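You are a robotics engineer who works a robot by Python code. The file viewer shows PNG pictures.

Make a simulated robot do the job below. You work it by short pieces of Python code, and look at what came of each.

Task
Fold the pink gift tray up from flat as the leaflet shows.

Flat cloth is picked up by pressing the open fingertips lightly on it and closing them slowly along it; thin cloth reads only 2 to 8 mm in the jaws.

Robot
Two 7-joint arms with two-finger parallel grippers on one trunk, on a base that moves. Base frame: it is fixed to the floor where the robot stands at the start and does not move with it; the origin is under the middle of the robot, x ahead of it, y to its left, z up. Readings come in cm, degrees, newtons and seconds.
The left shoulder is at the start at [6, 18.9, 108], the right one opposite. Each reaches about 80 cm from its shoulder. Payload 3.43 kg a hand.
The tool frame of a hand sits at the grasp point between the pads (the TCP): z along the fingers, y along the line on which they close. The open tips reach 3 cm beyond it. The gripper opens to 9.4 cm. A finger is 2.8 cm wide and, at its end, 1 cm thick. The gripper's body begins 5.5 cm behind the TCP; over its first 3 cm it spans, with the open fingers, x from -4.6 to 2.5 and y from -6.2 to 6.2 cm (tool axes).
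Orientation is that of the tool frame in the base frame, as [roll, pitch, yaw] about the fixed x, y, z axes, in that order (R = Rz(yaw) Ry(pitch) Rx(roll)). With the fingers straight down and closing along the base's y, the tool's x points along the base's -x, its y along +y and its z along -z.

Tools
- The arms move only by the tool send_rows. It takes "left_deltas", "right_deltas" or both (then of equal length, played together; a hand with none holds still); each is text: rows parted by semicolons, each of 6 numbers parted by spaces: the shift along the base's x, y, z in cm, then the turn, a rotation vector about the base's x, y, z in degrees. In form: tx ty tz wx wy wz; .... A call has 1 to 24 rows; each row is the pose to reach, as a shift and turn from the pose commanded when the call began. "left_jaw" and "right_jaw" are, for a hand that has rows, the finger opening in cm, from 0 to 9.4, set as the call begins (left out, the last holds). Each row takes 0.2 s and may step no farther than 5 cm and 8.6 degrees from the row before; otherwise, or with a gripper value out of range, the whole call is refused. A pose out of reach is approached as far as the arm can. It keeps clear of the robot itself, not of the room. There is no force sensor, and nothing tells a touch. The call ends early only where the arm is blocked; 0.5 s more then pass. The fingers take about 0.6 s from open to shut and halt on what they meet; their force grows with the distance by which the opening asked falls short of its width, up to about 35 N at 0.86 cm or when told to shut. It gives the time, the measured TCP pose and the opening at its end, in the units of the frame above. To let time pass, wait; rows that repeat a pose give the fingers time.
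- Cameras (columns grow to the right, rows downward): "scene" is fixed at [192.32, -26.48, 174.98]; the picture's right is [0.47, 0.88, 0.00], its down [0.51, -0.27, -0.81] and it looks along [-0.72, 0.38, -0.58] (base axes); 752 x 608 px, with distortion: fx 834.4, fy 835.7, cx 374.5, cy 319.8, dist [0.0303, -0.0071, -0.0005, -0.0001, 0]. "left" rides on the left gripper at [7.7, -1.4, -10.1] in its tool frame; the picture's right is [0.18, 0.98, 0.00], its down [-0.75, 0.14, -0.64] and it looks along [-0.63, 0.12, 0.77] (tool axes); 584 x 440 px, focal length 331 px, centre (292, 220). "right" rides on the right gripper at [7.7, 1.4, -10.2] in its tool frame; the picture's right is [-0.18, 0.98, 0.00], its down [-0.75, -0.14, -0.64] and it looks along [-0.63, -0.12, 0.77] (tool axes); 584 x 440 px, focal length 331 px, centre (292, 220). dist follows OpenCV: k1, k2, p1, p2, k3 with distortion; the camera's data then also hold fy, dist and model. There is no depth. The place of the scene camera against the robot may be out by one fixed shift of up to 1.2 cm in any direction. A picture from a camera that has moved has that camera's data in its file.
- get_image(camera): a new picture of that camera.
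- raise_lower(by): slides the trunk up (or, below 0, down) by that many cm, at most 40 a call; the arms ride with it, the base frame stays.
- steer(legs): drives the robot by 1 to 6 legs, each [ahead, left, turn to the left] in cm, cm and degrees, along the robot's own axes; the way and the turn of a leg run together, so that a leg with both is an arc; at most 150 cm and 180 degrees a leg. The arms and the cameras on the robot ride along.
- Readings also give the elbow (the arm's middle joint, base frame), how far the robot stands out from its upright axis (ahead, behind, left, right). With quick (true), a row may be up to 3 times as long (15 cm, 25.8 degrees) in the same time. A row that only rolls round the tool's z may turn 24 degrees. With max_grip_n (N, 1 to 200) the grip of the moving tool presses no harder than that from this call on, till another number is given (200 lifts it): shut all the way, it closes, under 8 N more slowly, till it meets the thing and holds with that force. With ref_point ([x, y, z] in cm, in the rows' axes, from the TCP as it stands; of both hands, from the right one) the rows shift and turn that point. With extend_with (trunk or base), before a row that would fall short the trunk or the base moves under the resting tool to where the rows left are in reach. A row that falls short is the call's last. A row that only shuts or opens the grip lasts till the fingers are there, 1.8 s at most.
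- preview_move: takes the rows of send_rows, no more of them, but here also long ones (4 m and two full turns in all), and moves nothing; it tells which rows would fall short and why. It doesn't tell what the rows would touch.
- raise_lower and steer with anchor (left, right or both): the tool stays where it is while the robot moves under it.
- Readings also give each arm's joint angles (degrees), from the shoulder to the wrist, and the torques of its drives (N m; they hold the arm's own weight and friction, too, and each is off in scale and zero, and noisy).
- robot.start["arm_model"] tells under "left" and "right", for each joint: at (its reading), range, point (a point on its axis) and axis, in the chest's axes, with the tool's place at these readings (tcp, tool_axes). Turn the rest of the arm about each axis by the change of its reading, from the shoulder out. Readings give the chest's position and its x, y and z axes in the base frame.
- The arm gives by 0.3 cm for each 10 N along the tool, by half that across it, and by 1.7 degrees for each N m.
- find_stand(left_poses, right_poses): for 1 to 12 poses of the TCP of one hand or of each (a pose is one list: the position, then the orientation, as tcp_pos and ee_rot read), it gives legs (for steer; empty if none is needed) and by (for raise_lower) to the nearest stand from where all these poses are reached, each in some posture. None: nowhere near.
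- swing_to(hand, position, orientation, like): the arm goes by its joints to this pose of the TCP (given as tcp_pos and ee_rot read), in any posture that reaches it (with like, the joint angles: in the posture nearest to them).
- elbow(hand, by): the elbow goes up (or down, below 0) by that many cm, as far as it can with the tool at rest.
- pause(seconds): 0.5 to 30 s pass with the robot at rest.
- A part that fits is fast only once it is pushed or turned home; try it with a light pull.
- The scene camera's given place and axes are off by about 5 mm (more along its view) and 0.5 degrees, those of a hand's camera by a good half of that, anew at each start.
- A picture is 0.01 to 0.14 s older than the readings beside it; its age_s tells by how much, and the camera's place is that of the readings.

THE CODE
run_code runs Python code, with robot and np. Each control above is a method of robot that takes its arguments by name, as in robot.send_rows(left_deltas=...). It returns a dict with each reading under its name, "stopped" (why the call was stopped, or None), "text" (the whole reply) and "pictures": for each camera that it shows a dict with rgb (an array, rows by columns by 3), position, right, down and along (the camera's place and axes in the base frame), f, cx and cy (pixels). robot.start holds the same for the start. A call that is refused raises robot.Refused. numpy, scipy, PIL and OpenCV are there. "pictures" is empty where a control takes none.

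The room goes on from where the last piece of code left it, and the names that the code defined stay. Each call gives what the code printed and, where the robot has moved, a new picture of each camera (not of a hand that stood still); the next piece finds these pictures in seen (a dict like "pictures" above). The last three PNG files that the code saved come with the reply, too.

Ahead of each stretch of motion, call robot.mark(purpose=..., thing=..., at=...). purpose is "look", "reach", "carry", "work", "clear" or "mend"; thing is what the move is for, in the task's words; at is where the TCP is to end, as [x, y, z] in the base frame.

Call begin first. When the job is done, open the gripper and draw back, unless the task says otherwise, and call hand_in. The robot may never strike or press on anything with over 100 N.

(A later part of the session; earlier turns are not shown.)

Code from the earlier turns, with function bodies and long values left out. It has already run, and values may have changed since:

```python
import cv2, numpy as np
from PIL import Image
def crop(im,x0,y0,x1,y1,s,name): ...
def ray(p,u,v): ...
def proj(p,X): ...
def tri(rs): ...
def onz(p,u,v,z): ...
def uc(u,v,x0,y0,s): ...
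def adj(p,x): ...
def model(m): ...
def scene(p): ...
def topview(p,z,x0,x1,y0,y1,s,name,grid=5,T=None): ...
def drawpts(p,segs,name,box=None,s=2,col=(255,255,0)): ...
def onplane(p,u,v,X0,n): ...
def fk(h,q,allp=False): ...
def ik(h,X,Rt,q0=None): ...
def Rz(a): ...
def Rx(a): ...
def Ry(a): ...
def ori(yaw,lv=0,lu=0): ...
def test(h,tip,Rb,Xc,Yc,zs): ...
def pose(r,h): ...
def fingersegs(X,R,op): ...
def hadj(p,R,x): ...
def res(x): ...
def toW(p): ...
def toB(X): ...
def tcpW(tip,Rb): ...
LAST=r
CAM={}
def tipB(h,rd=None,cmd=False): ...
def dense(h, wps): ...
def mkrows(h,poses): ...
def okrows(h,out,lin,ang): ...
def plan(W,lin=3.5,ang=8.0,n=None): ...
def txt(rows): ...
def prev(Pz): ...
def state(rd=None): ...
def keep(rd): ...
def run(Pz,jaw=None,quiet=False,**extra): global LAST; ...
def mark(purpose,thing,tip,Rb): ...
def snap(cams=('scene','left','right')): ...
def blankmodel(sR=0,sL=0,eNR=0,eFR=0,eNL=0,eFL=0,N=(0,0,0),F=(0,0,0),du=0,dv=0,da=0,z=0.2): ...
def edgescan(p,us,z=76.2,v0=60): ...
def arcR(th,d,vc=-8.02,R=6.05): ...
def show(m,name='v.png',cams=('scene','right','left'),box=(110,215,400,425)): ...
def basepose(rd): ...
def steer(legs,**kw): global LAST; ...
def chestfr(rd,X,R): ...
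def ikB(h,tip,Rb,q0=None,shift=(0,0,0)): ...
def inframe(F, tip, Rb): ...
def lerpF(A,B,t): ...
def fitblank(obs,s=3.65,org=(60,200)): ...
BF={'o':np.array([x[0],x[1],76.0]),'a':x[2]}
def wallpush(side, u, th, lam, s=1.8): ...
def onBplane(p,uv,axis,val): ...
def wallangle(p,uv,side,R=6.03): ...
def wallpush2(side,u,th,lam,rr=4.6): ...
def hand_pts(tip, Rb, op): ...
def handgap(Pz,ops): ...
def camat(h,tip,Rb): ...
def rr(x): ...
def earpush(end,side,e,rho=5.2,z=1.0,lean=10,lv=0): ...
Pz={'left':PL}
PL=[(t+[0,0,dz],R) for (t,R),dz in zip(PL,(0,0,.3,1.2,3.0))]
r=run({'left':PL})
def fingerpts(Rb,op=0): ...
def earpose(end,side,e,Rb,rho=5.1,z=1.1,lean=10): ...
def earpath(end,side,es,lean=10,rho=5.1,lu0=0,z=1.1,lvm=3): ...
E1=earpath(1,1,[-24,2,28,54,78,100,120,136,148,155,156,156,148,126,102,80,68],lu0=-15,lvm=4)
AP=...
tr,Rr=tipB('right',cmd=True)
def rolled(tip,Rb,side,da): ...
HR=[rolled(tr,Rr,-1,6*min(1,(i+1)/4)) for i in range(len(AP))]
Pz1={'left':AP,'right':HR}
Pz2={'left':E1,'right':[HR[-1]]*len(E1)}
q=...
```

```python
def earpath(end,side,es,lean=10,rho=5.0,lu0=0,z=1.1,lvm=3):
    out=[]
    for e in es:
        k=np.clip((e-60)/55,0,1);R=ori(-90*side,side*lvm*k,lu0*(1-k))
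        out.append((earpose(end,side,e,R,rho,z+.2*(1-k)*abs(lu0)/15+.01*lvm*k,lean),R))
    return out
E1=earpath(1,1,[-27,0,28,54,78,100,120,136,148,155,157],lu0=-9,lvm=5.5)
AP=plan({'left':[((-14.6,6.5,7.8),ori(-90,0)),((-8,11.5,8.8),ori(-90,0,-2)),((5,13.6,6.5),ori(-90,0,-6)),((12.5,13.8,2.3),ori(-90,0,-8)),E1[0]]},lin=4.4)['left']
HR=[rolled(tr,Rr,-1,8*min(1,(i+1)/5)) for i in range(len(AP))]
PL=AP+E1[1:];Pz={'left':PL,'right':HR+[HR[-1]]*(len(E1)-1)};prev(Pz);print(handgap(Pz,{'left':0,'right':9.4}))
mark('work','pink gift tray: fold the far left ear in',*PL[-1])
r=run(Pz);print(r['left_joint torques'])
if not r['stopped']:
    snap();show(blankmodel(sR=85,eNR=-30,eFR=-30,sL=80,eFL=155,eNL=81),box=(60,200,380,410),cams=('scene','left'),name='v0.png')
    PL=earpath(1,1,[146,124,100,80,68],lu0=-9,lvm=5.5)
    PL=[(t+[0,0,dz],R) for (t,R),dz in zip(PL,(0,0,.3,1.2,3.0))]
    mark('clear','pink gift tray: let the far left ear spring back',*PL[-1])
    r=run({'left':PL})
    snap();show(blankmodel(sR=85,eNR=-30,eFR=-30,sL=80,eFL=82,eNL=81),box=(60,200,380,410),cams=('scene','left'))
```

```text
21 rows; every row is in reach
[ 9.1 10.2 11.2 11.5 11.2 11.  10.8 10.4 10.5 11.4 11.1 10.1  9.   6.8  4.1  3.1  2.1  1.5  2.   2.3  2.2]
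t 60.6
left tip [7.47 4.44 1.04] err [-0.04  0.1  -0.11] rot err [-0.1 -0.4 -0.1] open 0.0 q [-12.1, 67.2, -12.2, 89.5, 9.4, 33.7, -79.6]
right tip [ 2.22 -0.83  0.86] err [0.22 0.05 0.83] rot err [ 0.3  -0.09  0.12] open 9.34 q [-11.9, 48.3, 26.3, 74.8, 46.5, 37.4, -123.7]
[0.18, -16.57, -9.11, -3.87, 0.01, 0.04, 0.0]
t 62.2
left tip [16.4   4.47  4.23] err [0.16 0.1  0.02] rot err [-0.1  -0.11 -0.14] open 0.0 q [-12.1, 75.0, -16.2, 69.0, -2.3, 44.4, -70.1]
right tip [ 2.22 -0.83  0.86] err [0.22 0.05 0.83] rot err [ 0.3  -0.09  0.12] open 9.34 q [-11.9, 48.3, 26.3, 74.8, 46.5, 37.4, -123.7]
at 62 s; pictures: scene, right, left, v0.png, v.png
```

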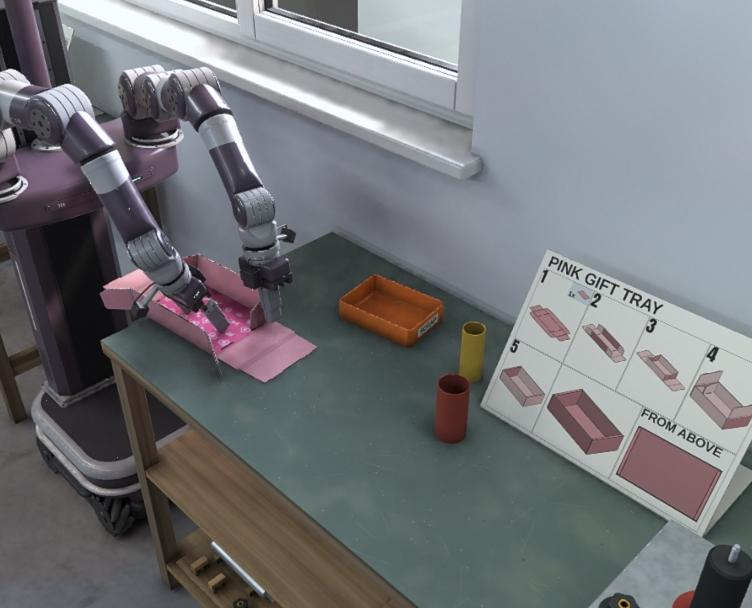

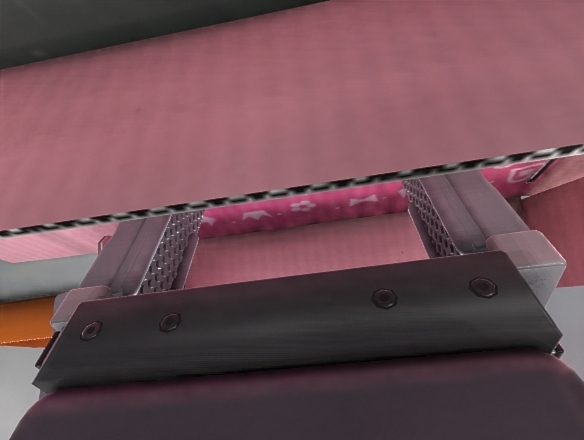

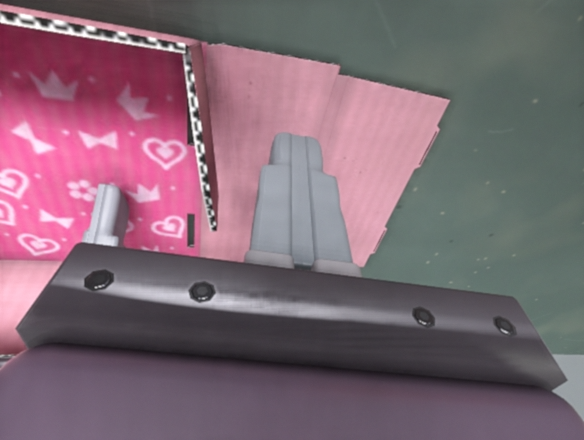

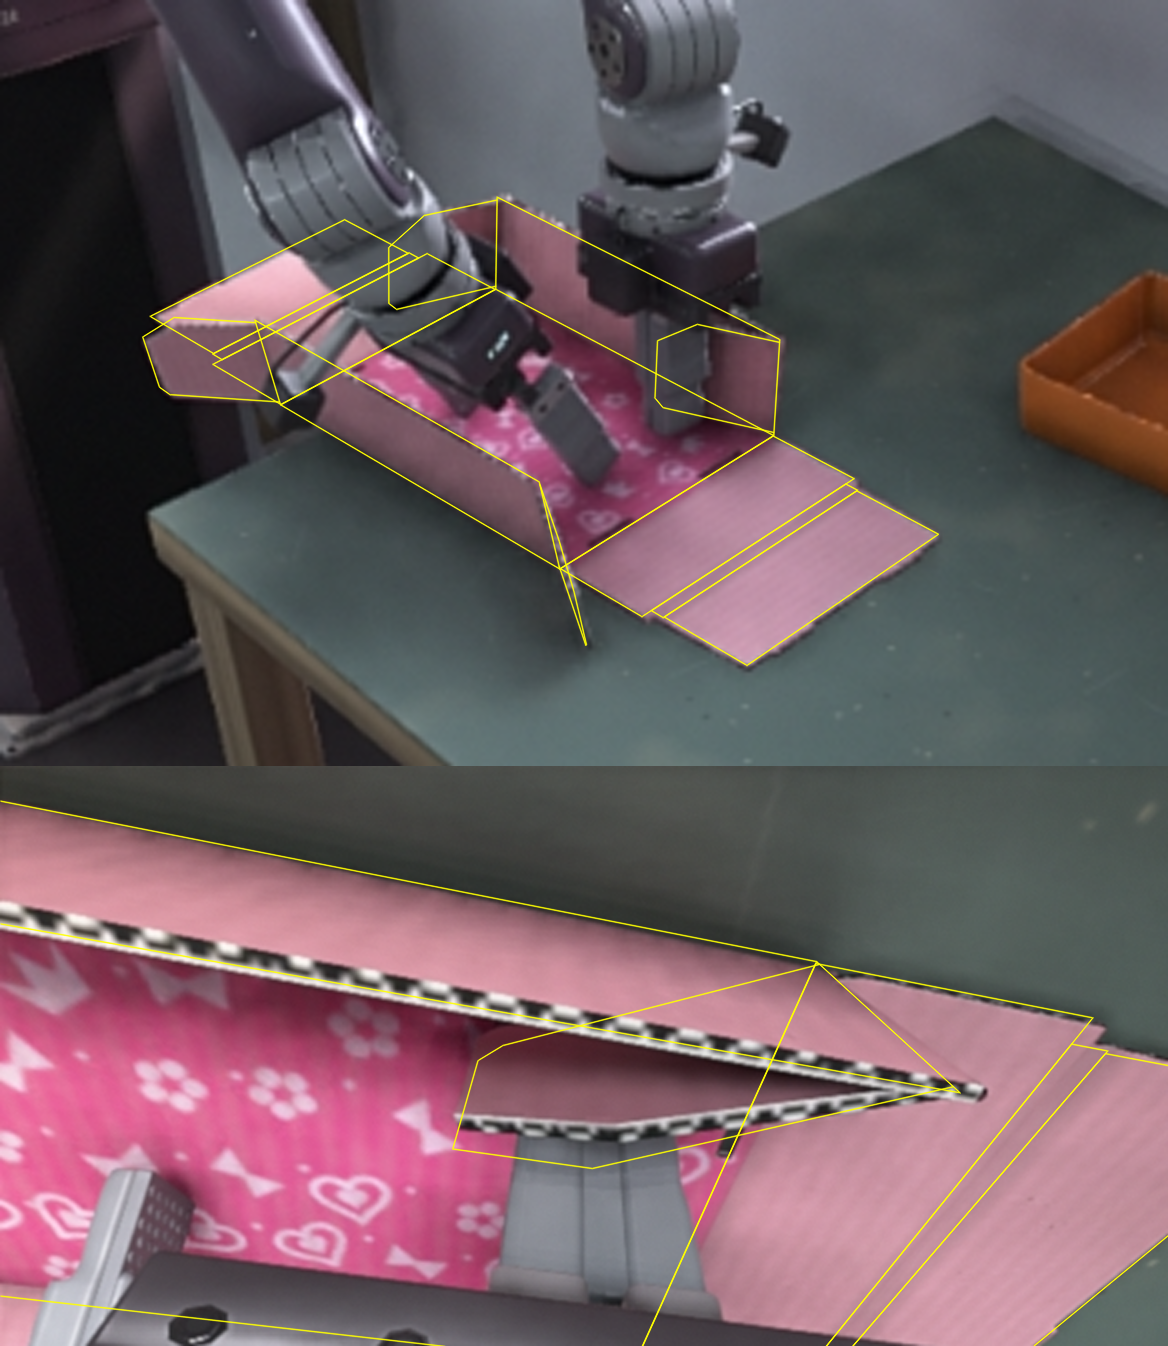

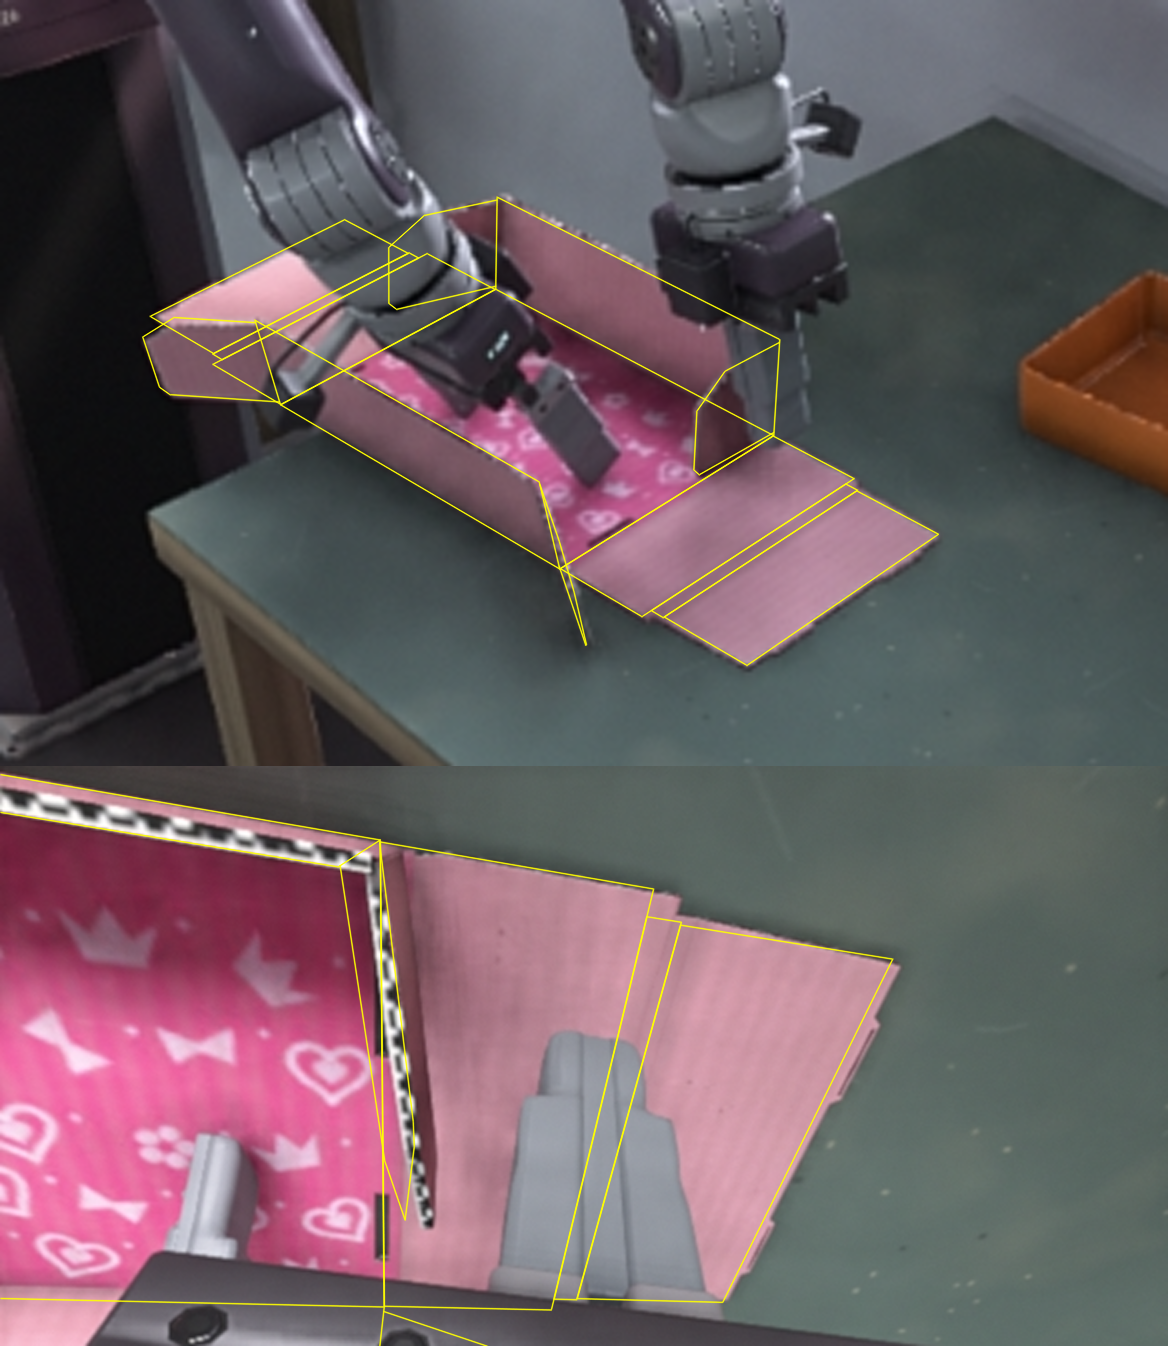

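```python
BF['o']=toW((0.2,0,0))
W=[((15.2,6.2,8.4),ori(-80,0,-6)),((8,9.0,9.6),ori(-40,0,-2)),((0.8,8.5,8.4),ori(-3)),((-0.3,8.1,5.0),ori(0)),((-0.5,7.9,1.9),ori(0))]
Pz=plan({'left':W},lin=4,ang=8.4);prev(Pz);print(handgap(Pz,{'left':4.5,'right':9.4}))
print(np.array([p[0] for p in Pz['left']]))
```

```text
16 rows; every row is in reach
[6.5 7.4 7.7 7.7 7.7 7.5 7.  6.4 5.9 5.5 5.4 5.2 5.2 4.8 3.7 3.2]
[[15.78  5.16  6.25]
 [15.37  5.98  8.13]
 [14.74  6.63  8.65]
 [13.76  7.3   8.99]
 [12.47  7.95  9.26]
 [10.96  8.51  9.46]
 [ 9.35  8.88  9.57]
 [ 7.81  9.    9.6 ]
 [ 6.23  8.96  9.54]
 [ 4.59  8.88  9.39]
 [ 3.04  8.77  9.13]
 [ 1.7   8.63  8.77]
 [ 0.65  8.47  8.27]
 [-0.16  8.18  5.85]
 [-0.42  8.    3.69]
 [-0.5   7.9   1.9 ]]
at 62 s; pictures: scene
```

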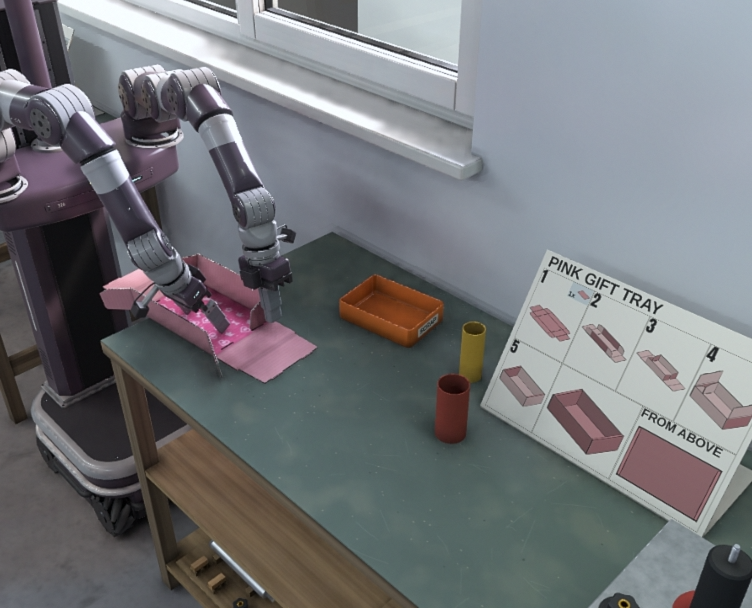

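```python
W=[((16.1,6.0,8.2),ori(-82,0,-6)),((8,9.0,9.6),ori(-40,0,-2)),((0.8,8.6,8.4),ori(-3)),((-0.3,8.2,5.0),ori(0)),((-0.5,7.9,1.9),ori(0))]
Pz=plan({'left':W},lin=4,ang=8.4)
mark('reach','pink gift tray: left long wall',*Pz['left'][-1])
r=run(Pz,jaw={'left':3.8})
snap();show(blankmodel(sR=85,eNR=-30,eFR=-30,sL=80,eFL=82,eNL=81),box=(60,200,380,410),cams=('scene','left'))
```

```text
t 65.8
left tip [-0.53  7.96  1.79] err [-0.03  0.06 -0.11] rot err [ 0.1  -0.1  -0.24] open 3.83 q [-13.9, 52.9, -2.6, 107.8, -0.4, 21.9, 20.3]
right tip [ 2.02 -0.81  0.86] err [0.22 0.06 0.83] rot err [ 0.3  -0.09  0.02] open 9.34 q [-11.9, 48.3, 26.3, 74.8, 46.5, 37.4, -123.7]
at 66 s; pictures: scene, left, v.png
```

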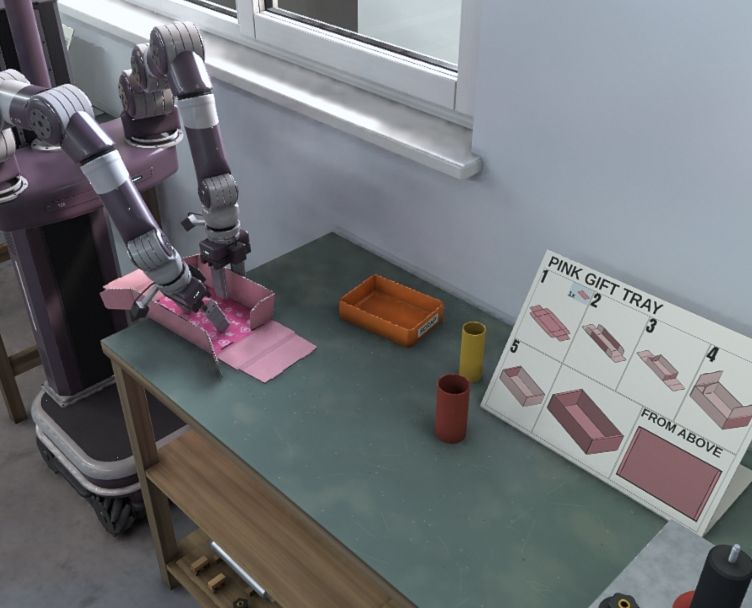

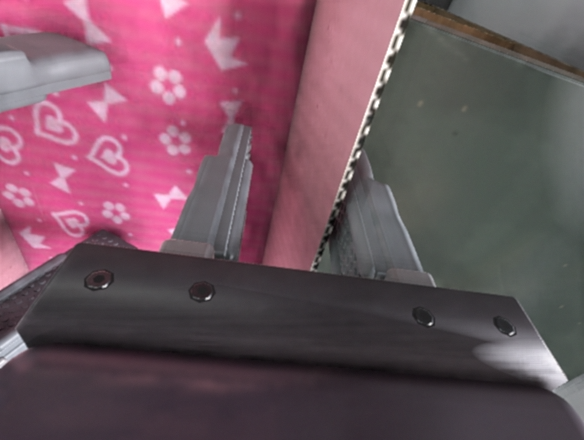

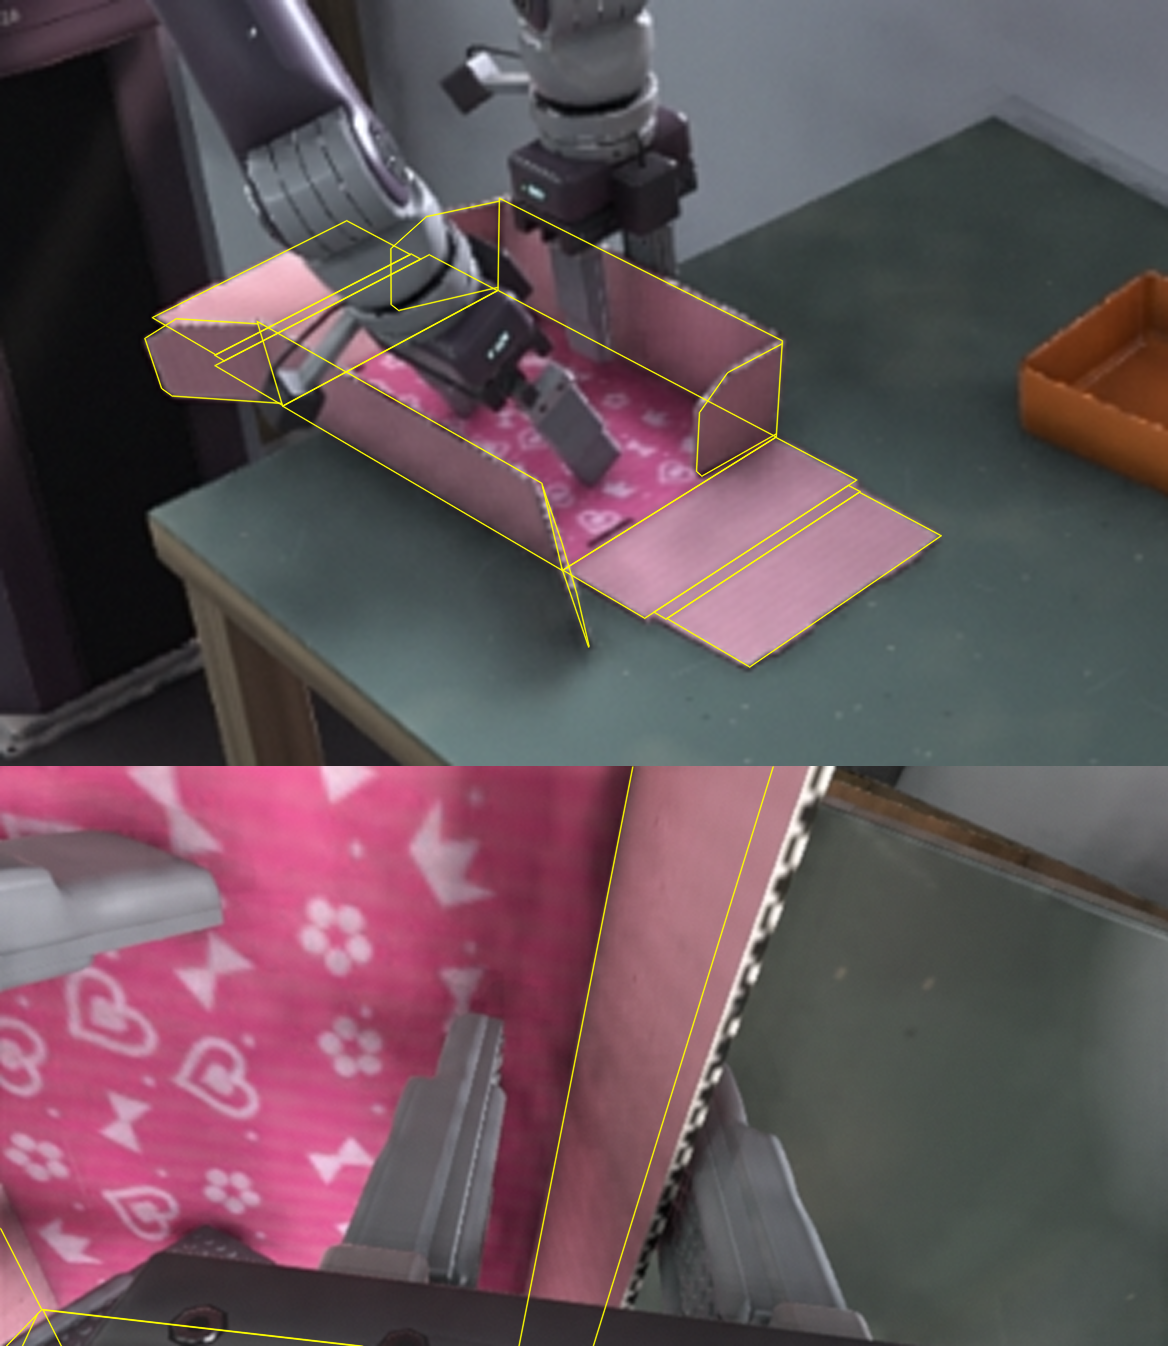

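```python
tl,Rl=tipB('left',cmd=True)
mark('reach','pink gift tray: grip the left long wall',tl,Rl)
r=run({'left':[(tl+[0,0.05,0],Rl)]},jaw={'left':0})
print(r['left_joint torques'])
E1=earpath(1,-1,[-40,-12,16,44,72,96,118,135,148,155,157],lu0=-9,lvm=2,lean=6)
AP=plan({'right':[((2.5,-1.5,3.5),ori(90,-22)),((5,-5.5,8.6),ori(90,-14,-3)),((9,-11.3,8.3),ori(90,-6,-6)),((12,-14.6,3.0),ori(90,-1,-8)),E1[0]]},lin=4.4)['right']
PR=AP+E1[1:];Pz={'right':PR};prev(Pz);print(handgap(Pz,{'left':0,'right':0}));print(np.array([p[0] for p in PR]))
```

```text
t 66.4
left tip [-0.56  7.82  1.81] err [-0.06 -0.13 -0.09] rot err [-0.   -0.1  -0.64] open 0.63 q [-13.9, 52.8, -2.6, 107.8, 0.2, 21.9, 19.5]
right tip [ 2.02 -0.83  0.86] err [0.22 0.05 0.83] rot err [ 0.3  -0.09  0.02] open 9.34 q [-11.9, 48.4, 26.2, 74.7, 46.5, 37.4, -123.7]
[1.57, -14.74, -7.86, -2.3, -0.1, 0.03, 0.06]
18 rows; every row is in reach
[ 3.   3.6  5.7  8.4 11.4 13.7 14.3 12.9 12.2 11.   9.2  6.9  5.7  4.8  4.   3.9  4.   4.1]
[[  2.26  -1.25   2.58]
 [  3.17  -2.44   5.67]
 [  4.65  -4.95   8.48]
 [  6.82  -8.27   8.53]
 [  9.18 -11.53   8.24]
 [ 10.79 -13.87   5.38]
 [ 12.33 -14.5    2.61]
 [ 13.87 -12.73   1.22]
 [ 15.88 -11.06   1.22]
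 [ 17.01  -9.08   1.22]
 [ 17.27  -6.67   1.22]
 [ 15.63  -3.95   1.2 ]
 [ 12.87  -2.67   1.15]
 [ 10.84  -2.52   1.12]
 [  9.32  -2.92   1.12]
 [  8.2   -3.62   1.12]
 [  7.67  -4.13   1.12]
 [  7.53  -4.3    1.12]]
at 66 s; pictures: scene, left
```

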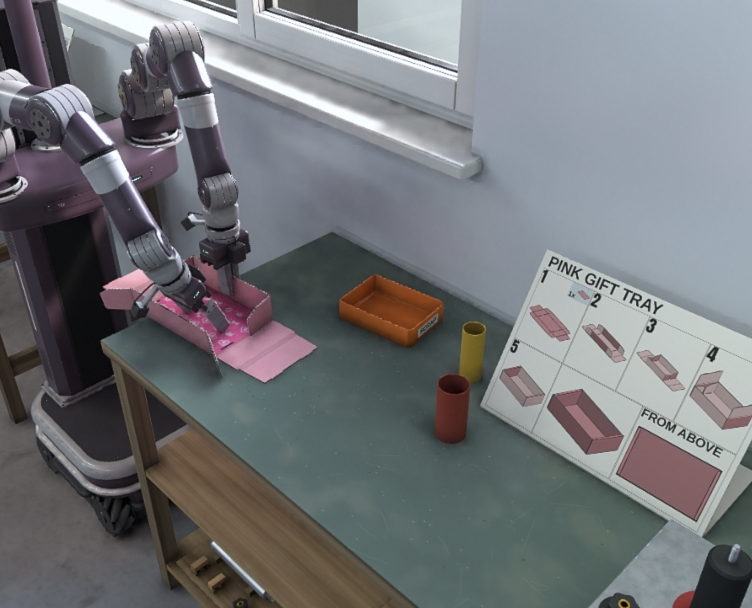

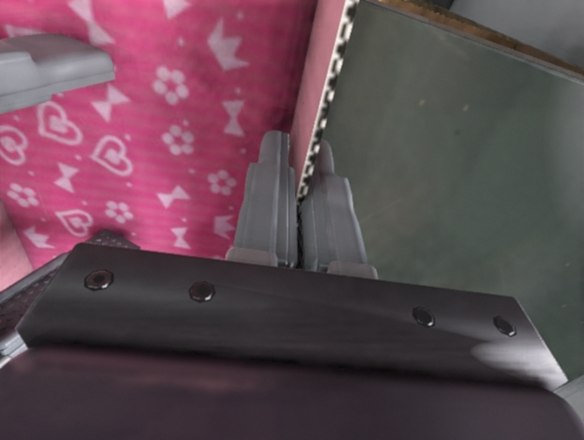

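```python
BF['o']=toW((0,0.1,0))
E1=earpath(1,-1,[-40,-12,16,44,72,96,118,135,148,155,157],lu0=-9,lvm=2,lean=6)
AP=plan({'right':[((2.5,-1.5,3.5),ori(90,-22)),((5,-5.5,8.6),ori(90,-14,-3)),((9,-11.3,8.3),ori(90,-6,-6)),((12,-14.6,3.0),ori(90,-1,-8)),E1[0]]},lin=4.4)['right']
PR=AP+E1[1:]
mark('work','pink gift tray: fold the far right ear in',*PR[-1])
r=run({'right':PR},jaw={'right':0});print(r['left_joint torques'],r['right_joint torques'])
if not r['stopped']:
    snap();show(blankmodel(sR=85,eNR=-30,eFR=155,sL=90,eFL=82,eNL=81),box=(60,200,380,410),cams=('scene','right'),name='v0.png')
```

```text
t 71.2
left tip [-0.52  8.04  2.14] err [-0.02  0.19  0.24] rot err [ 0.31  0.7  -0.94] open 0.62 q [-13.9, 52.7, -2.8, 107.7, 0.0, 23.1, 19.3]
right tip [ 7.58 -4.37  1.06] err [ 0.05 -0.08 -0.06] rot err [ 0.   -0.3   0.05] open 0.0 q [-18.4, 58.3, 14.6, 63.0, 2.8, 43.4, -79.9]
[-0.35, -13.27, -7.86, -3.37, 0.3, -0.83, 0.25] [-0.57, -16.9, -9.6, -3.97, 0.03, 0.12, 0.03]
at 71 s; pictures: scene, right, v0.png
```

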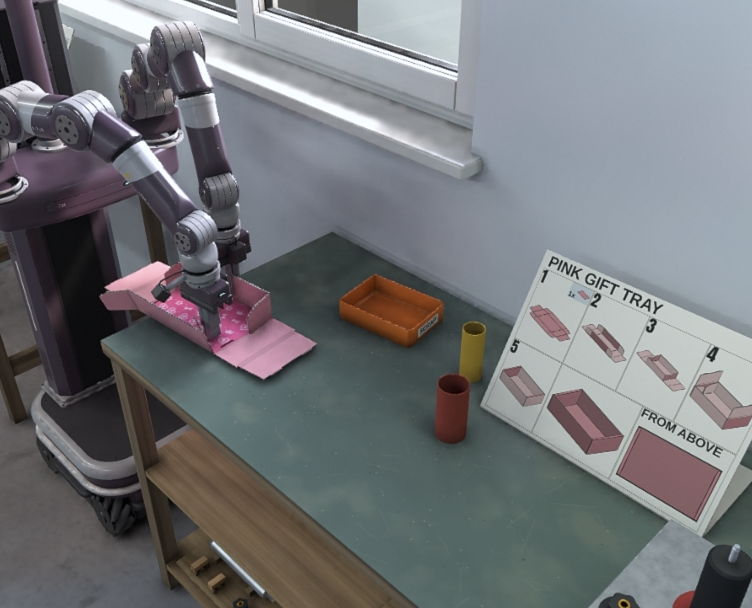

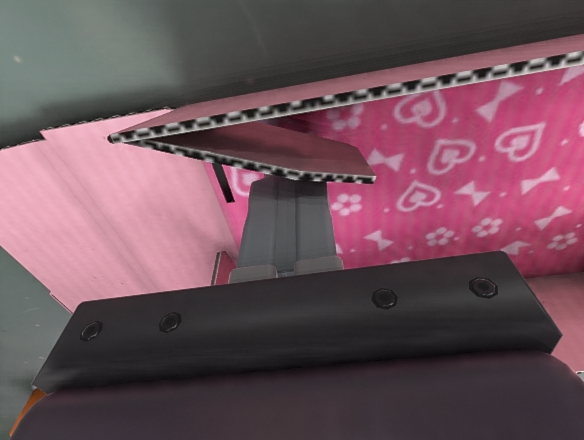

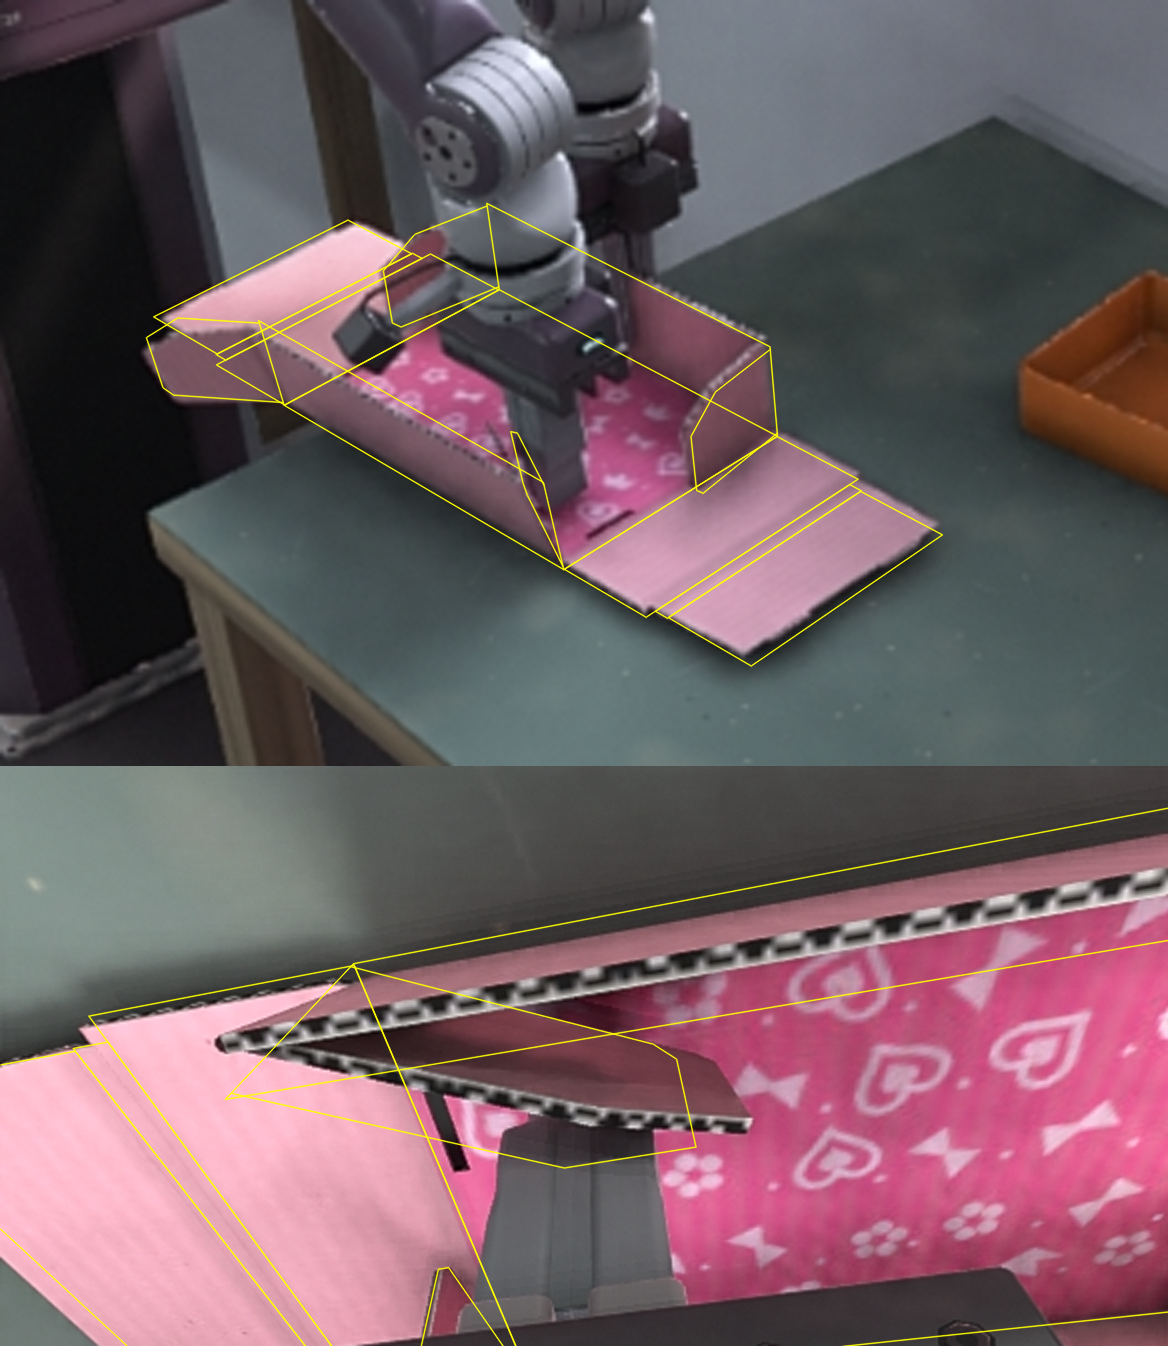

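```python
snap();show(blankmodel(sR=85,eNR=-30,eFR=155,sL=90,eFL=82,eNL=81),box=(60,200,380,410),cams=('left',),name='v.png')
Image.fromarray(cv2.resize(CAM['scene']['rgb'][245:395,90:330],None,fx=6,fy=6,interpolation=cv2.INTER_CUBIC)).save('f2.png')
print(LAST['text'])
```

```text
time: 71.2
left_tcp_pos: [48.11, 14.48, 81.14]
left_ee_rot: [179.7, -0.7, -158.4]
left_opening: 0.62
left_joint angles: [-13.9, 52.7, -2.8, 107.7, 0.0, 23.1, 19.3]
left_joint torques: [-0.35, -13.27, -7.86, -3.37, 0.3, -0.83, 0.25]
left_elbow: [34.64, 13.48, 125.42]
right_tcp_pos: [60.33, 6.01, 80.06]
right_ee_rot: [-179.7, 2.0, -67.4]
right_opening: 0.0
right_joint angles: [-18.4, 58.3, 14.6, 63.0, 2.8, 43.4, -79.9]
right_joint torques: [-0.57, -16.9, -9.6, -3.97, 0.03, 0.12, 0.03]
right_elbow: [42.88, -6.82, 117.87]
right joints allow a turn about the tool's z of: [250.0, -90.0]
trunk travel left (down, up): [-65.2, 33.8]
robot x, y, heading: [7.13, -7.33, 16.1]
stands out: [59.7, 26.2, 26.8, 27.1]
chest position: [7.44, -7.17, 108.1]
chest axes: [[0.9602, 0.2792, -0.0019], [-0.2792, 0.9602, -0.0003], [0.0018, 0.0008, 1.0]]
at 71 s; pictures: v.png, f2.png
```

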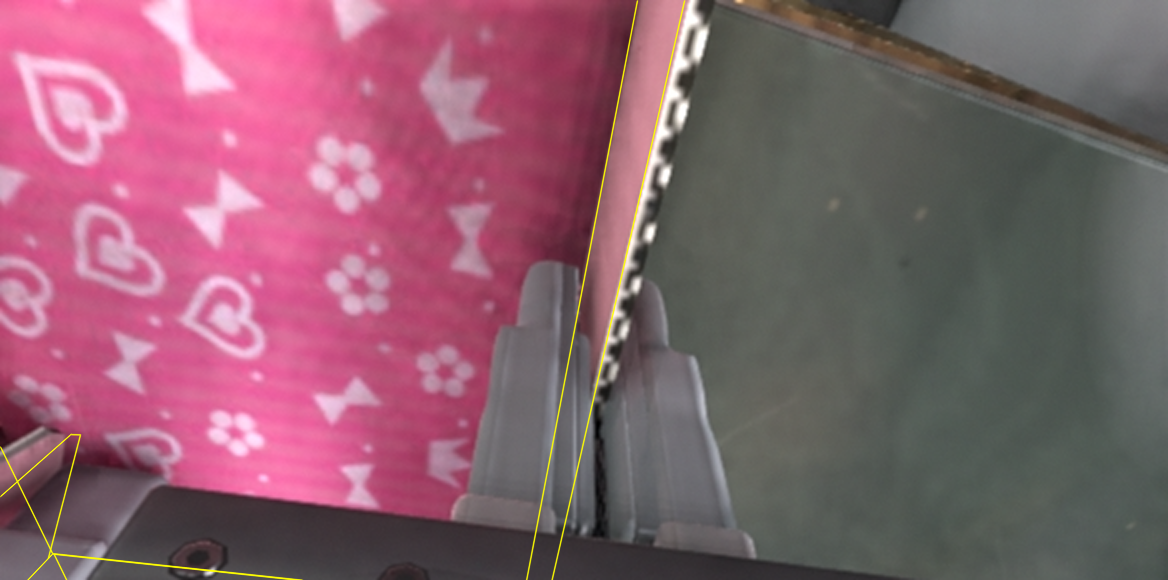

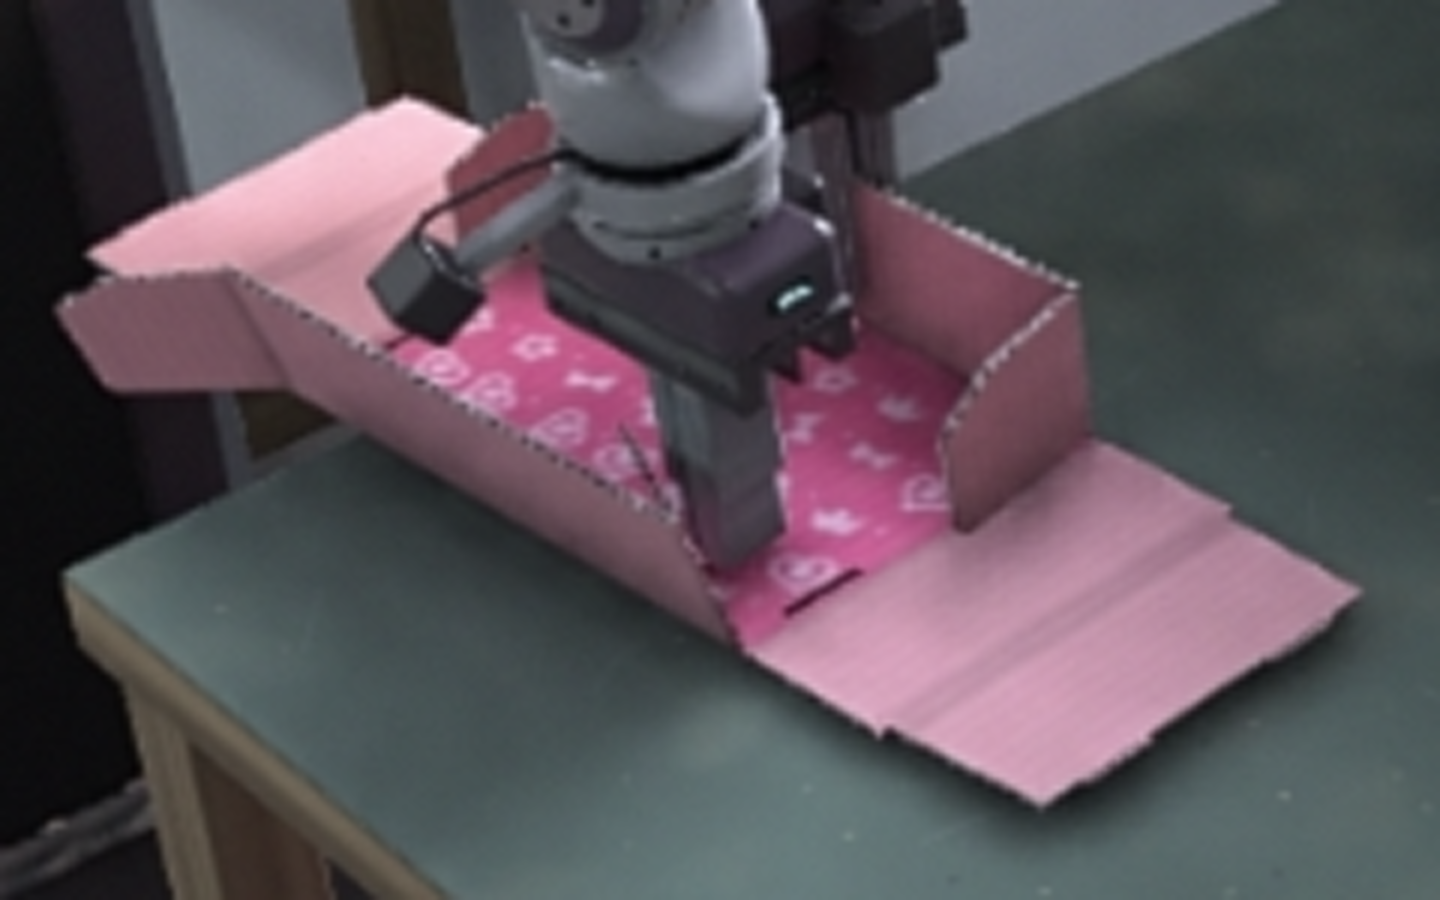

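```python
PR=earpath(1,-1,[146,124,100,80,68],lu0=-9,lvm=2,lean=6)
PR=[(t+[0,0,dz],R) for (t,R),dz in zip(PR,(0.1,0.3,.7,1.6,3.2))]
mark('clear','pink gift tray: let the far right ear spring back',*PR[-1])
r=run({'right':PR});print(r['left_joint torques'],r['right_joint torques'])
snap();show(blankmodel(sR=85,eNR=-30,eFR=82,sL=90,eFL=82,eNL=81),box=(60,200,380,410),cams=('scene','right'))
```

```text
t 72.8
left tip [-0.5   8.04  2.14] err [0.   0.19 0.24] rot err [ 0.2   0.8  -0.64] open 0.62 q [-13.8, 52.7, -2.8, 107.7, 0.1, 23.1, 19.5]
right tip [15.89 -4.27  4.42] err [-0.13  0.03  0.01] rot err [ 0.11 -0.01 -0.04] open 0.0 q [-17.9, 70.4, 4.6, 44.5, -1.6, 52.7, -77.3]
[-0.63, -13.11, -7.62, -2.96, 0.13, -0.86, 0.12] [-0.53, -18.69, -10.62, -5.0, -0.09, -0.23, 0.04]
at 73 s; pictures: scene, right, v.png
```

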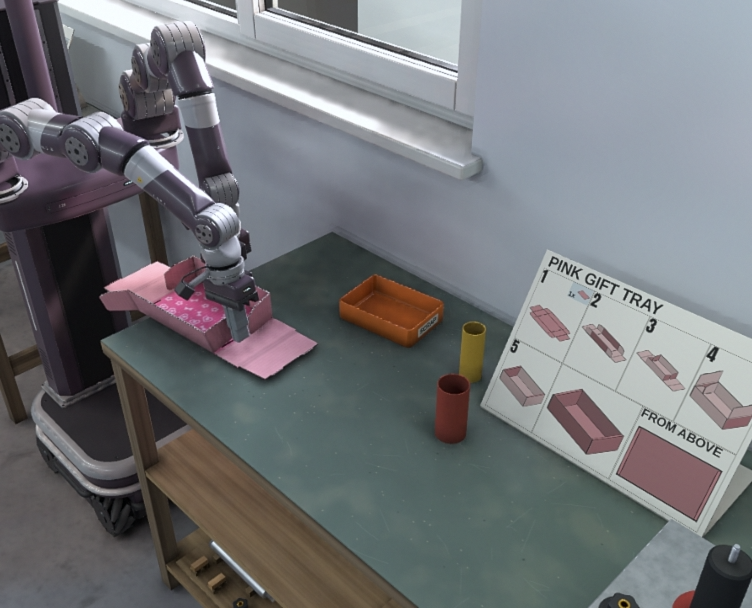

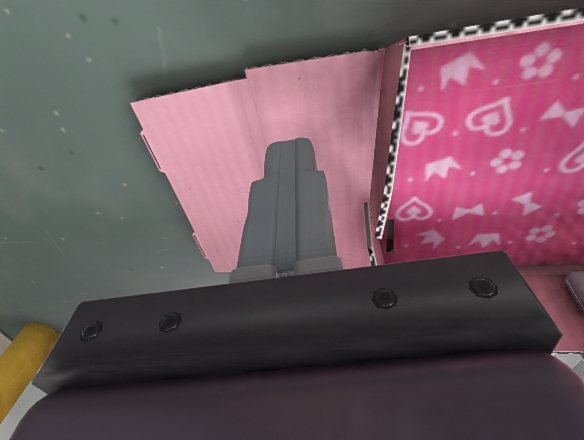

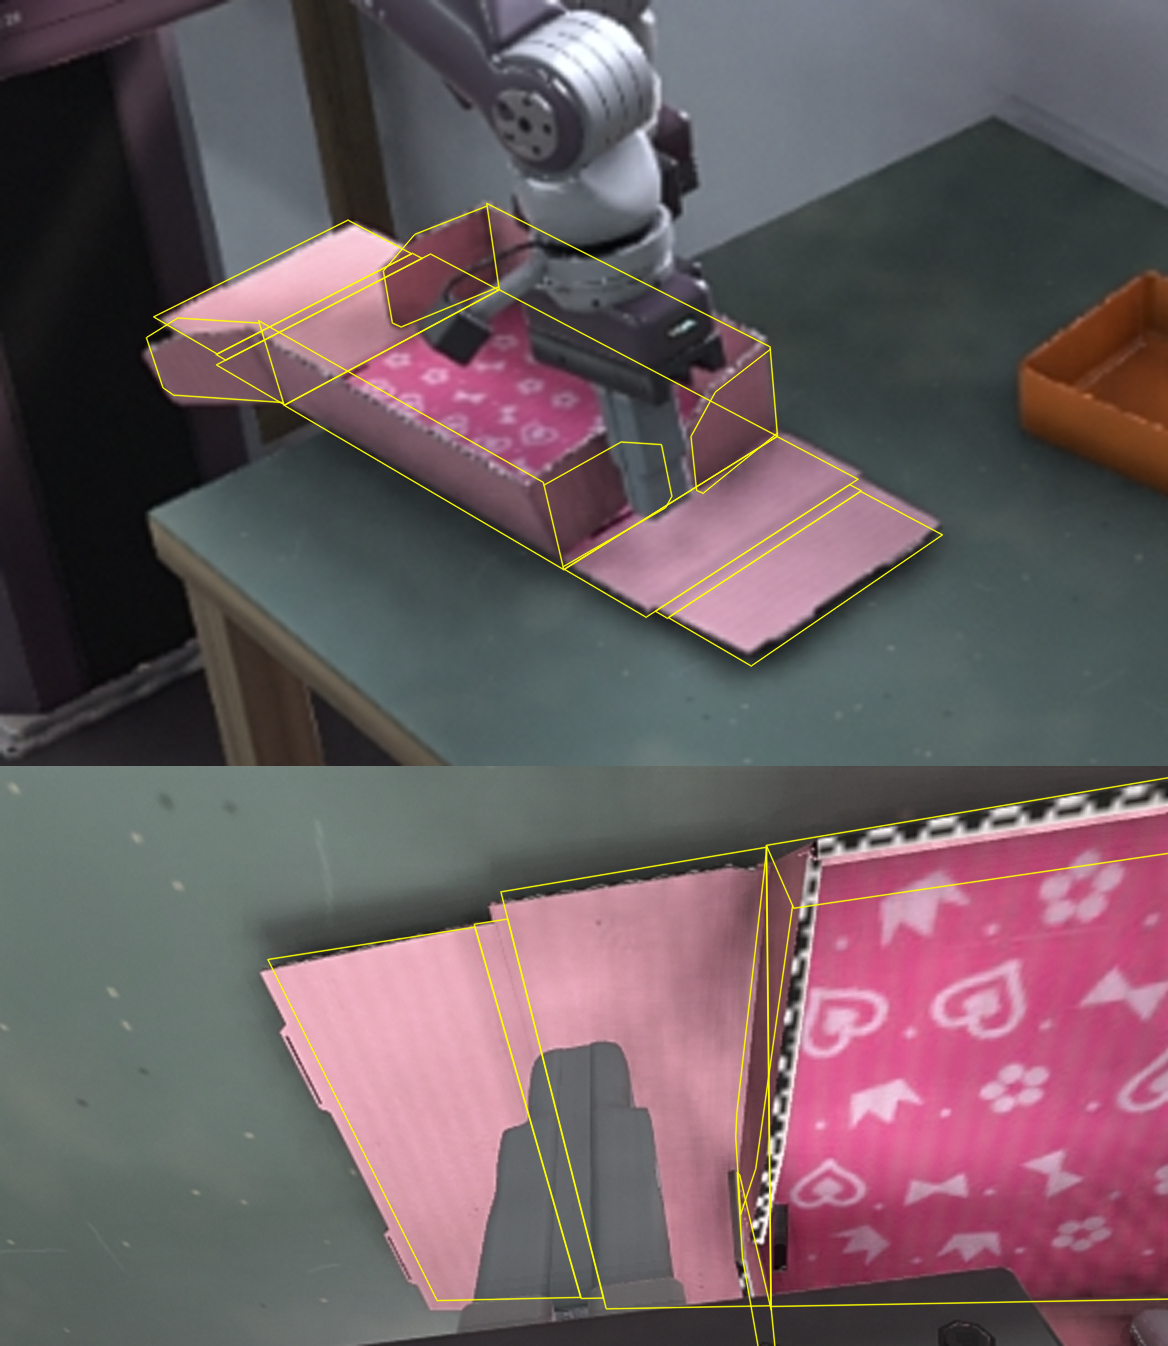

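```python
E1=earpath(-1,-1,[-42,-14,14,42,70,95,117,134,147,154,156],lu0=0,lvm=0,lean=13,z=1.0)
AP=plan({'right':[((15.6,-6.5,8.6),ori(90,0,-8)),((9,-12,9.2),ori(90,0,-6)),((-3,-14.2,6.5),ori(90,0,-1)),((-11.5,-14.8,2.5),ori(90,0,0)),E1[0]]},lin=4.6)['right']
PR=AP+E1[1:];Pz={'right':PR};prev(Pz);print(handgap(Pz,{'left':0.6,'right':0}));print(np.array([p[0] for p in PR]))
```

```text
21 rows; every row is in reach
[ 7.8  8.8 10.2 11.1 11.2 11.8 12.3 12.8 13.7 14.7 14.  13.1 11.5  8.9  5.5  3.3  3.1  3.3  3.1  3.3  3.4]
[[ 15.9   -5.34   7.15]
 [ 15.44  -6.89   8.69]
 [ 13.15  -9.42   9.04]
 [  9.5  -11.81   9.2 ]
 [  5.85 -12.87   8.89]
 [  1.78 -13.62   7.95]
 [ -2.2  -14.12   6.75]
 [ -5.87 -14.47   5.47]
 [ -9.16 -14.72   3.94]
 [-11.58 -14.8    2.44]
 [-13.05 -13.48   1.  ]
 [-15.52 -12.12   1.  ]
 [-17.1   -9.75   1.  ]
 [-17.36  -6.88   1.  ]
 [-15.52  -3.99   1.  ]
 [-12.67  -2.73   1.  ]
 [-10.77  -2.6    1.  ]
 [ -9.24  -3.07   1.  ]
 [ -8.22  -3.69   1.  ]
 [ -7.71  -4.15   1.  ]
 [ -7.58  -4.3    1.  ]]
at 73 s; pictures: scene
```

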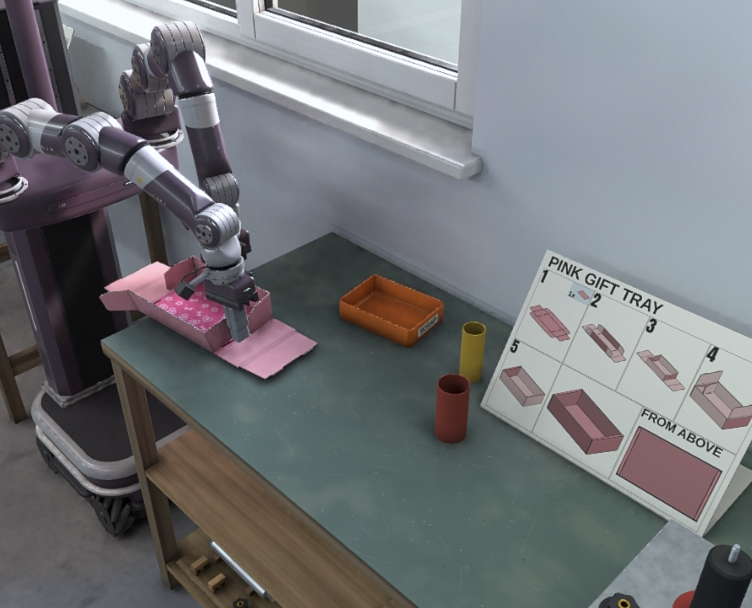

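```python
mark('work','pink gift tray: fold the near right ear in',*PR[-1])
r=run(Pz);print(r['left_joint torques'],r['right_joint torques'])
if not r['stopped']:
    snap();show(blankmodel(sR=77,eNR=156,eFR=83,sL=90,eFL=82,eNL=81),box=(60,200,380,410),cams=('scene','right'),name='v0.png')
    PR=earpath(-1,-1,[146,124,100,80,62],lu0=0,lvm=0,lean=13,z=1.0)
    PR=[(t+[0,0,dz],R) for (t,R),dz in zip(PR,(0.1,0.3,.6,.8,1.0))]
    mark('clear','pink gift tray: let the near right ear spring back',*PR[-1])
    r=run({'right':PR});print(r['left_joint torques'],r['right_joint torques'])
    snap();show(blankmodel(sR=77,eNR=82,eFR=83,sL=90,eFL=82,eNL=81),box=(60,200,380,410),cams=('scene','right'))
```

```text
t 77.3
left tip [-0.66  7.89  2.03] err [-0.16  0.04  0.13] rot err [ 0.1   0.6  -0.34] open 0.62 q [-13.8, 52.7, -2.9, 107.6, 0.1, 23.1, 19.7]
right tip [-7.74 -4.14  0.94] err [-0.16  0.16 -0.06] rot err [ 0.1   0.2  -0.14] open 0.0 q [-24.6, 32.9, 31.9, 95.9, 0.4, 19.2, -71.9]
[-0.6, -12.97, -7.14, -2.94, 0.06, -0.53, -0.11] [-0.08, -12.93, -7.94, -2.56, -0.12, -0.12, 0.02]
t 78.9
left tip [-0.66  7.86  2.03] err [-0.16  0.01  0.13] rot err [ 0.1   0.6  -0.44] open 0.62 q [-13.8, 52.7, -2.9, 107.6, 0.2, 23.2, 19.5]
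right tip [-16.41  -4.6    2.04] err [-0.12  0.12  0.04] rot err [ 0.2  -0.1  -0.24] open 0.0 q [-29.3, 20.8, 38.8, 112.1, 0.4, 8.1, -67.3]
[-0.27, -12.88, -7.37, -2.77, 0.09, -0.38, -0.03] [-0.36, -9.38, -7.18, -1.98, -0.04, 0.07, 0.04]
at 79 s; pictures: scene, right, v0.png, v.png
```

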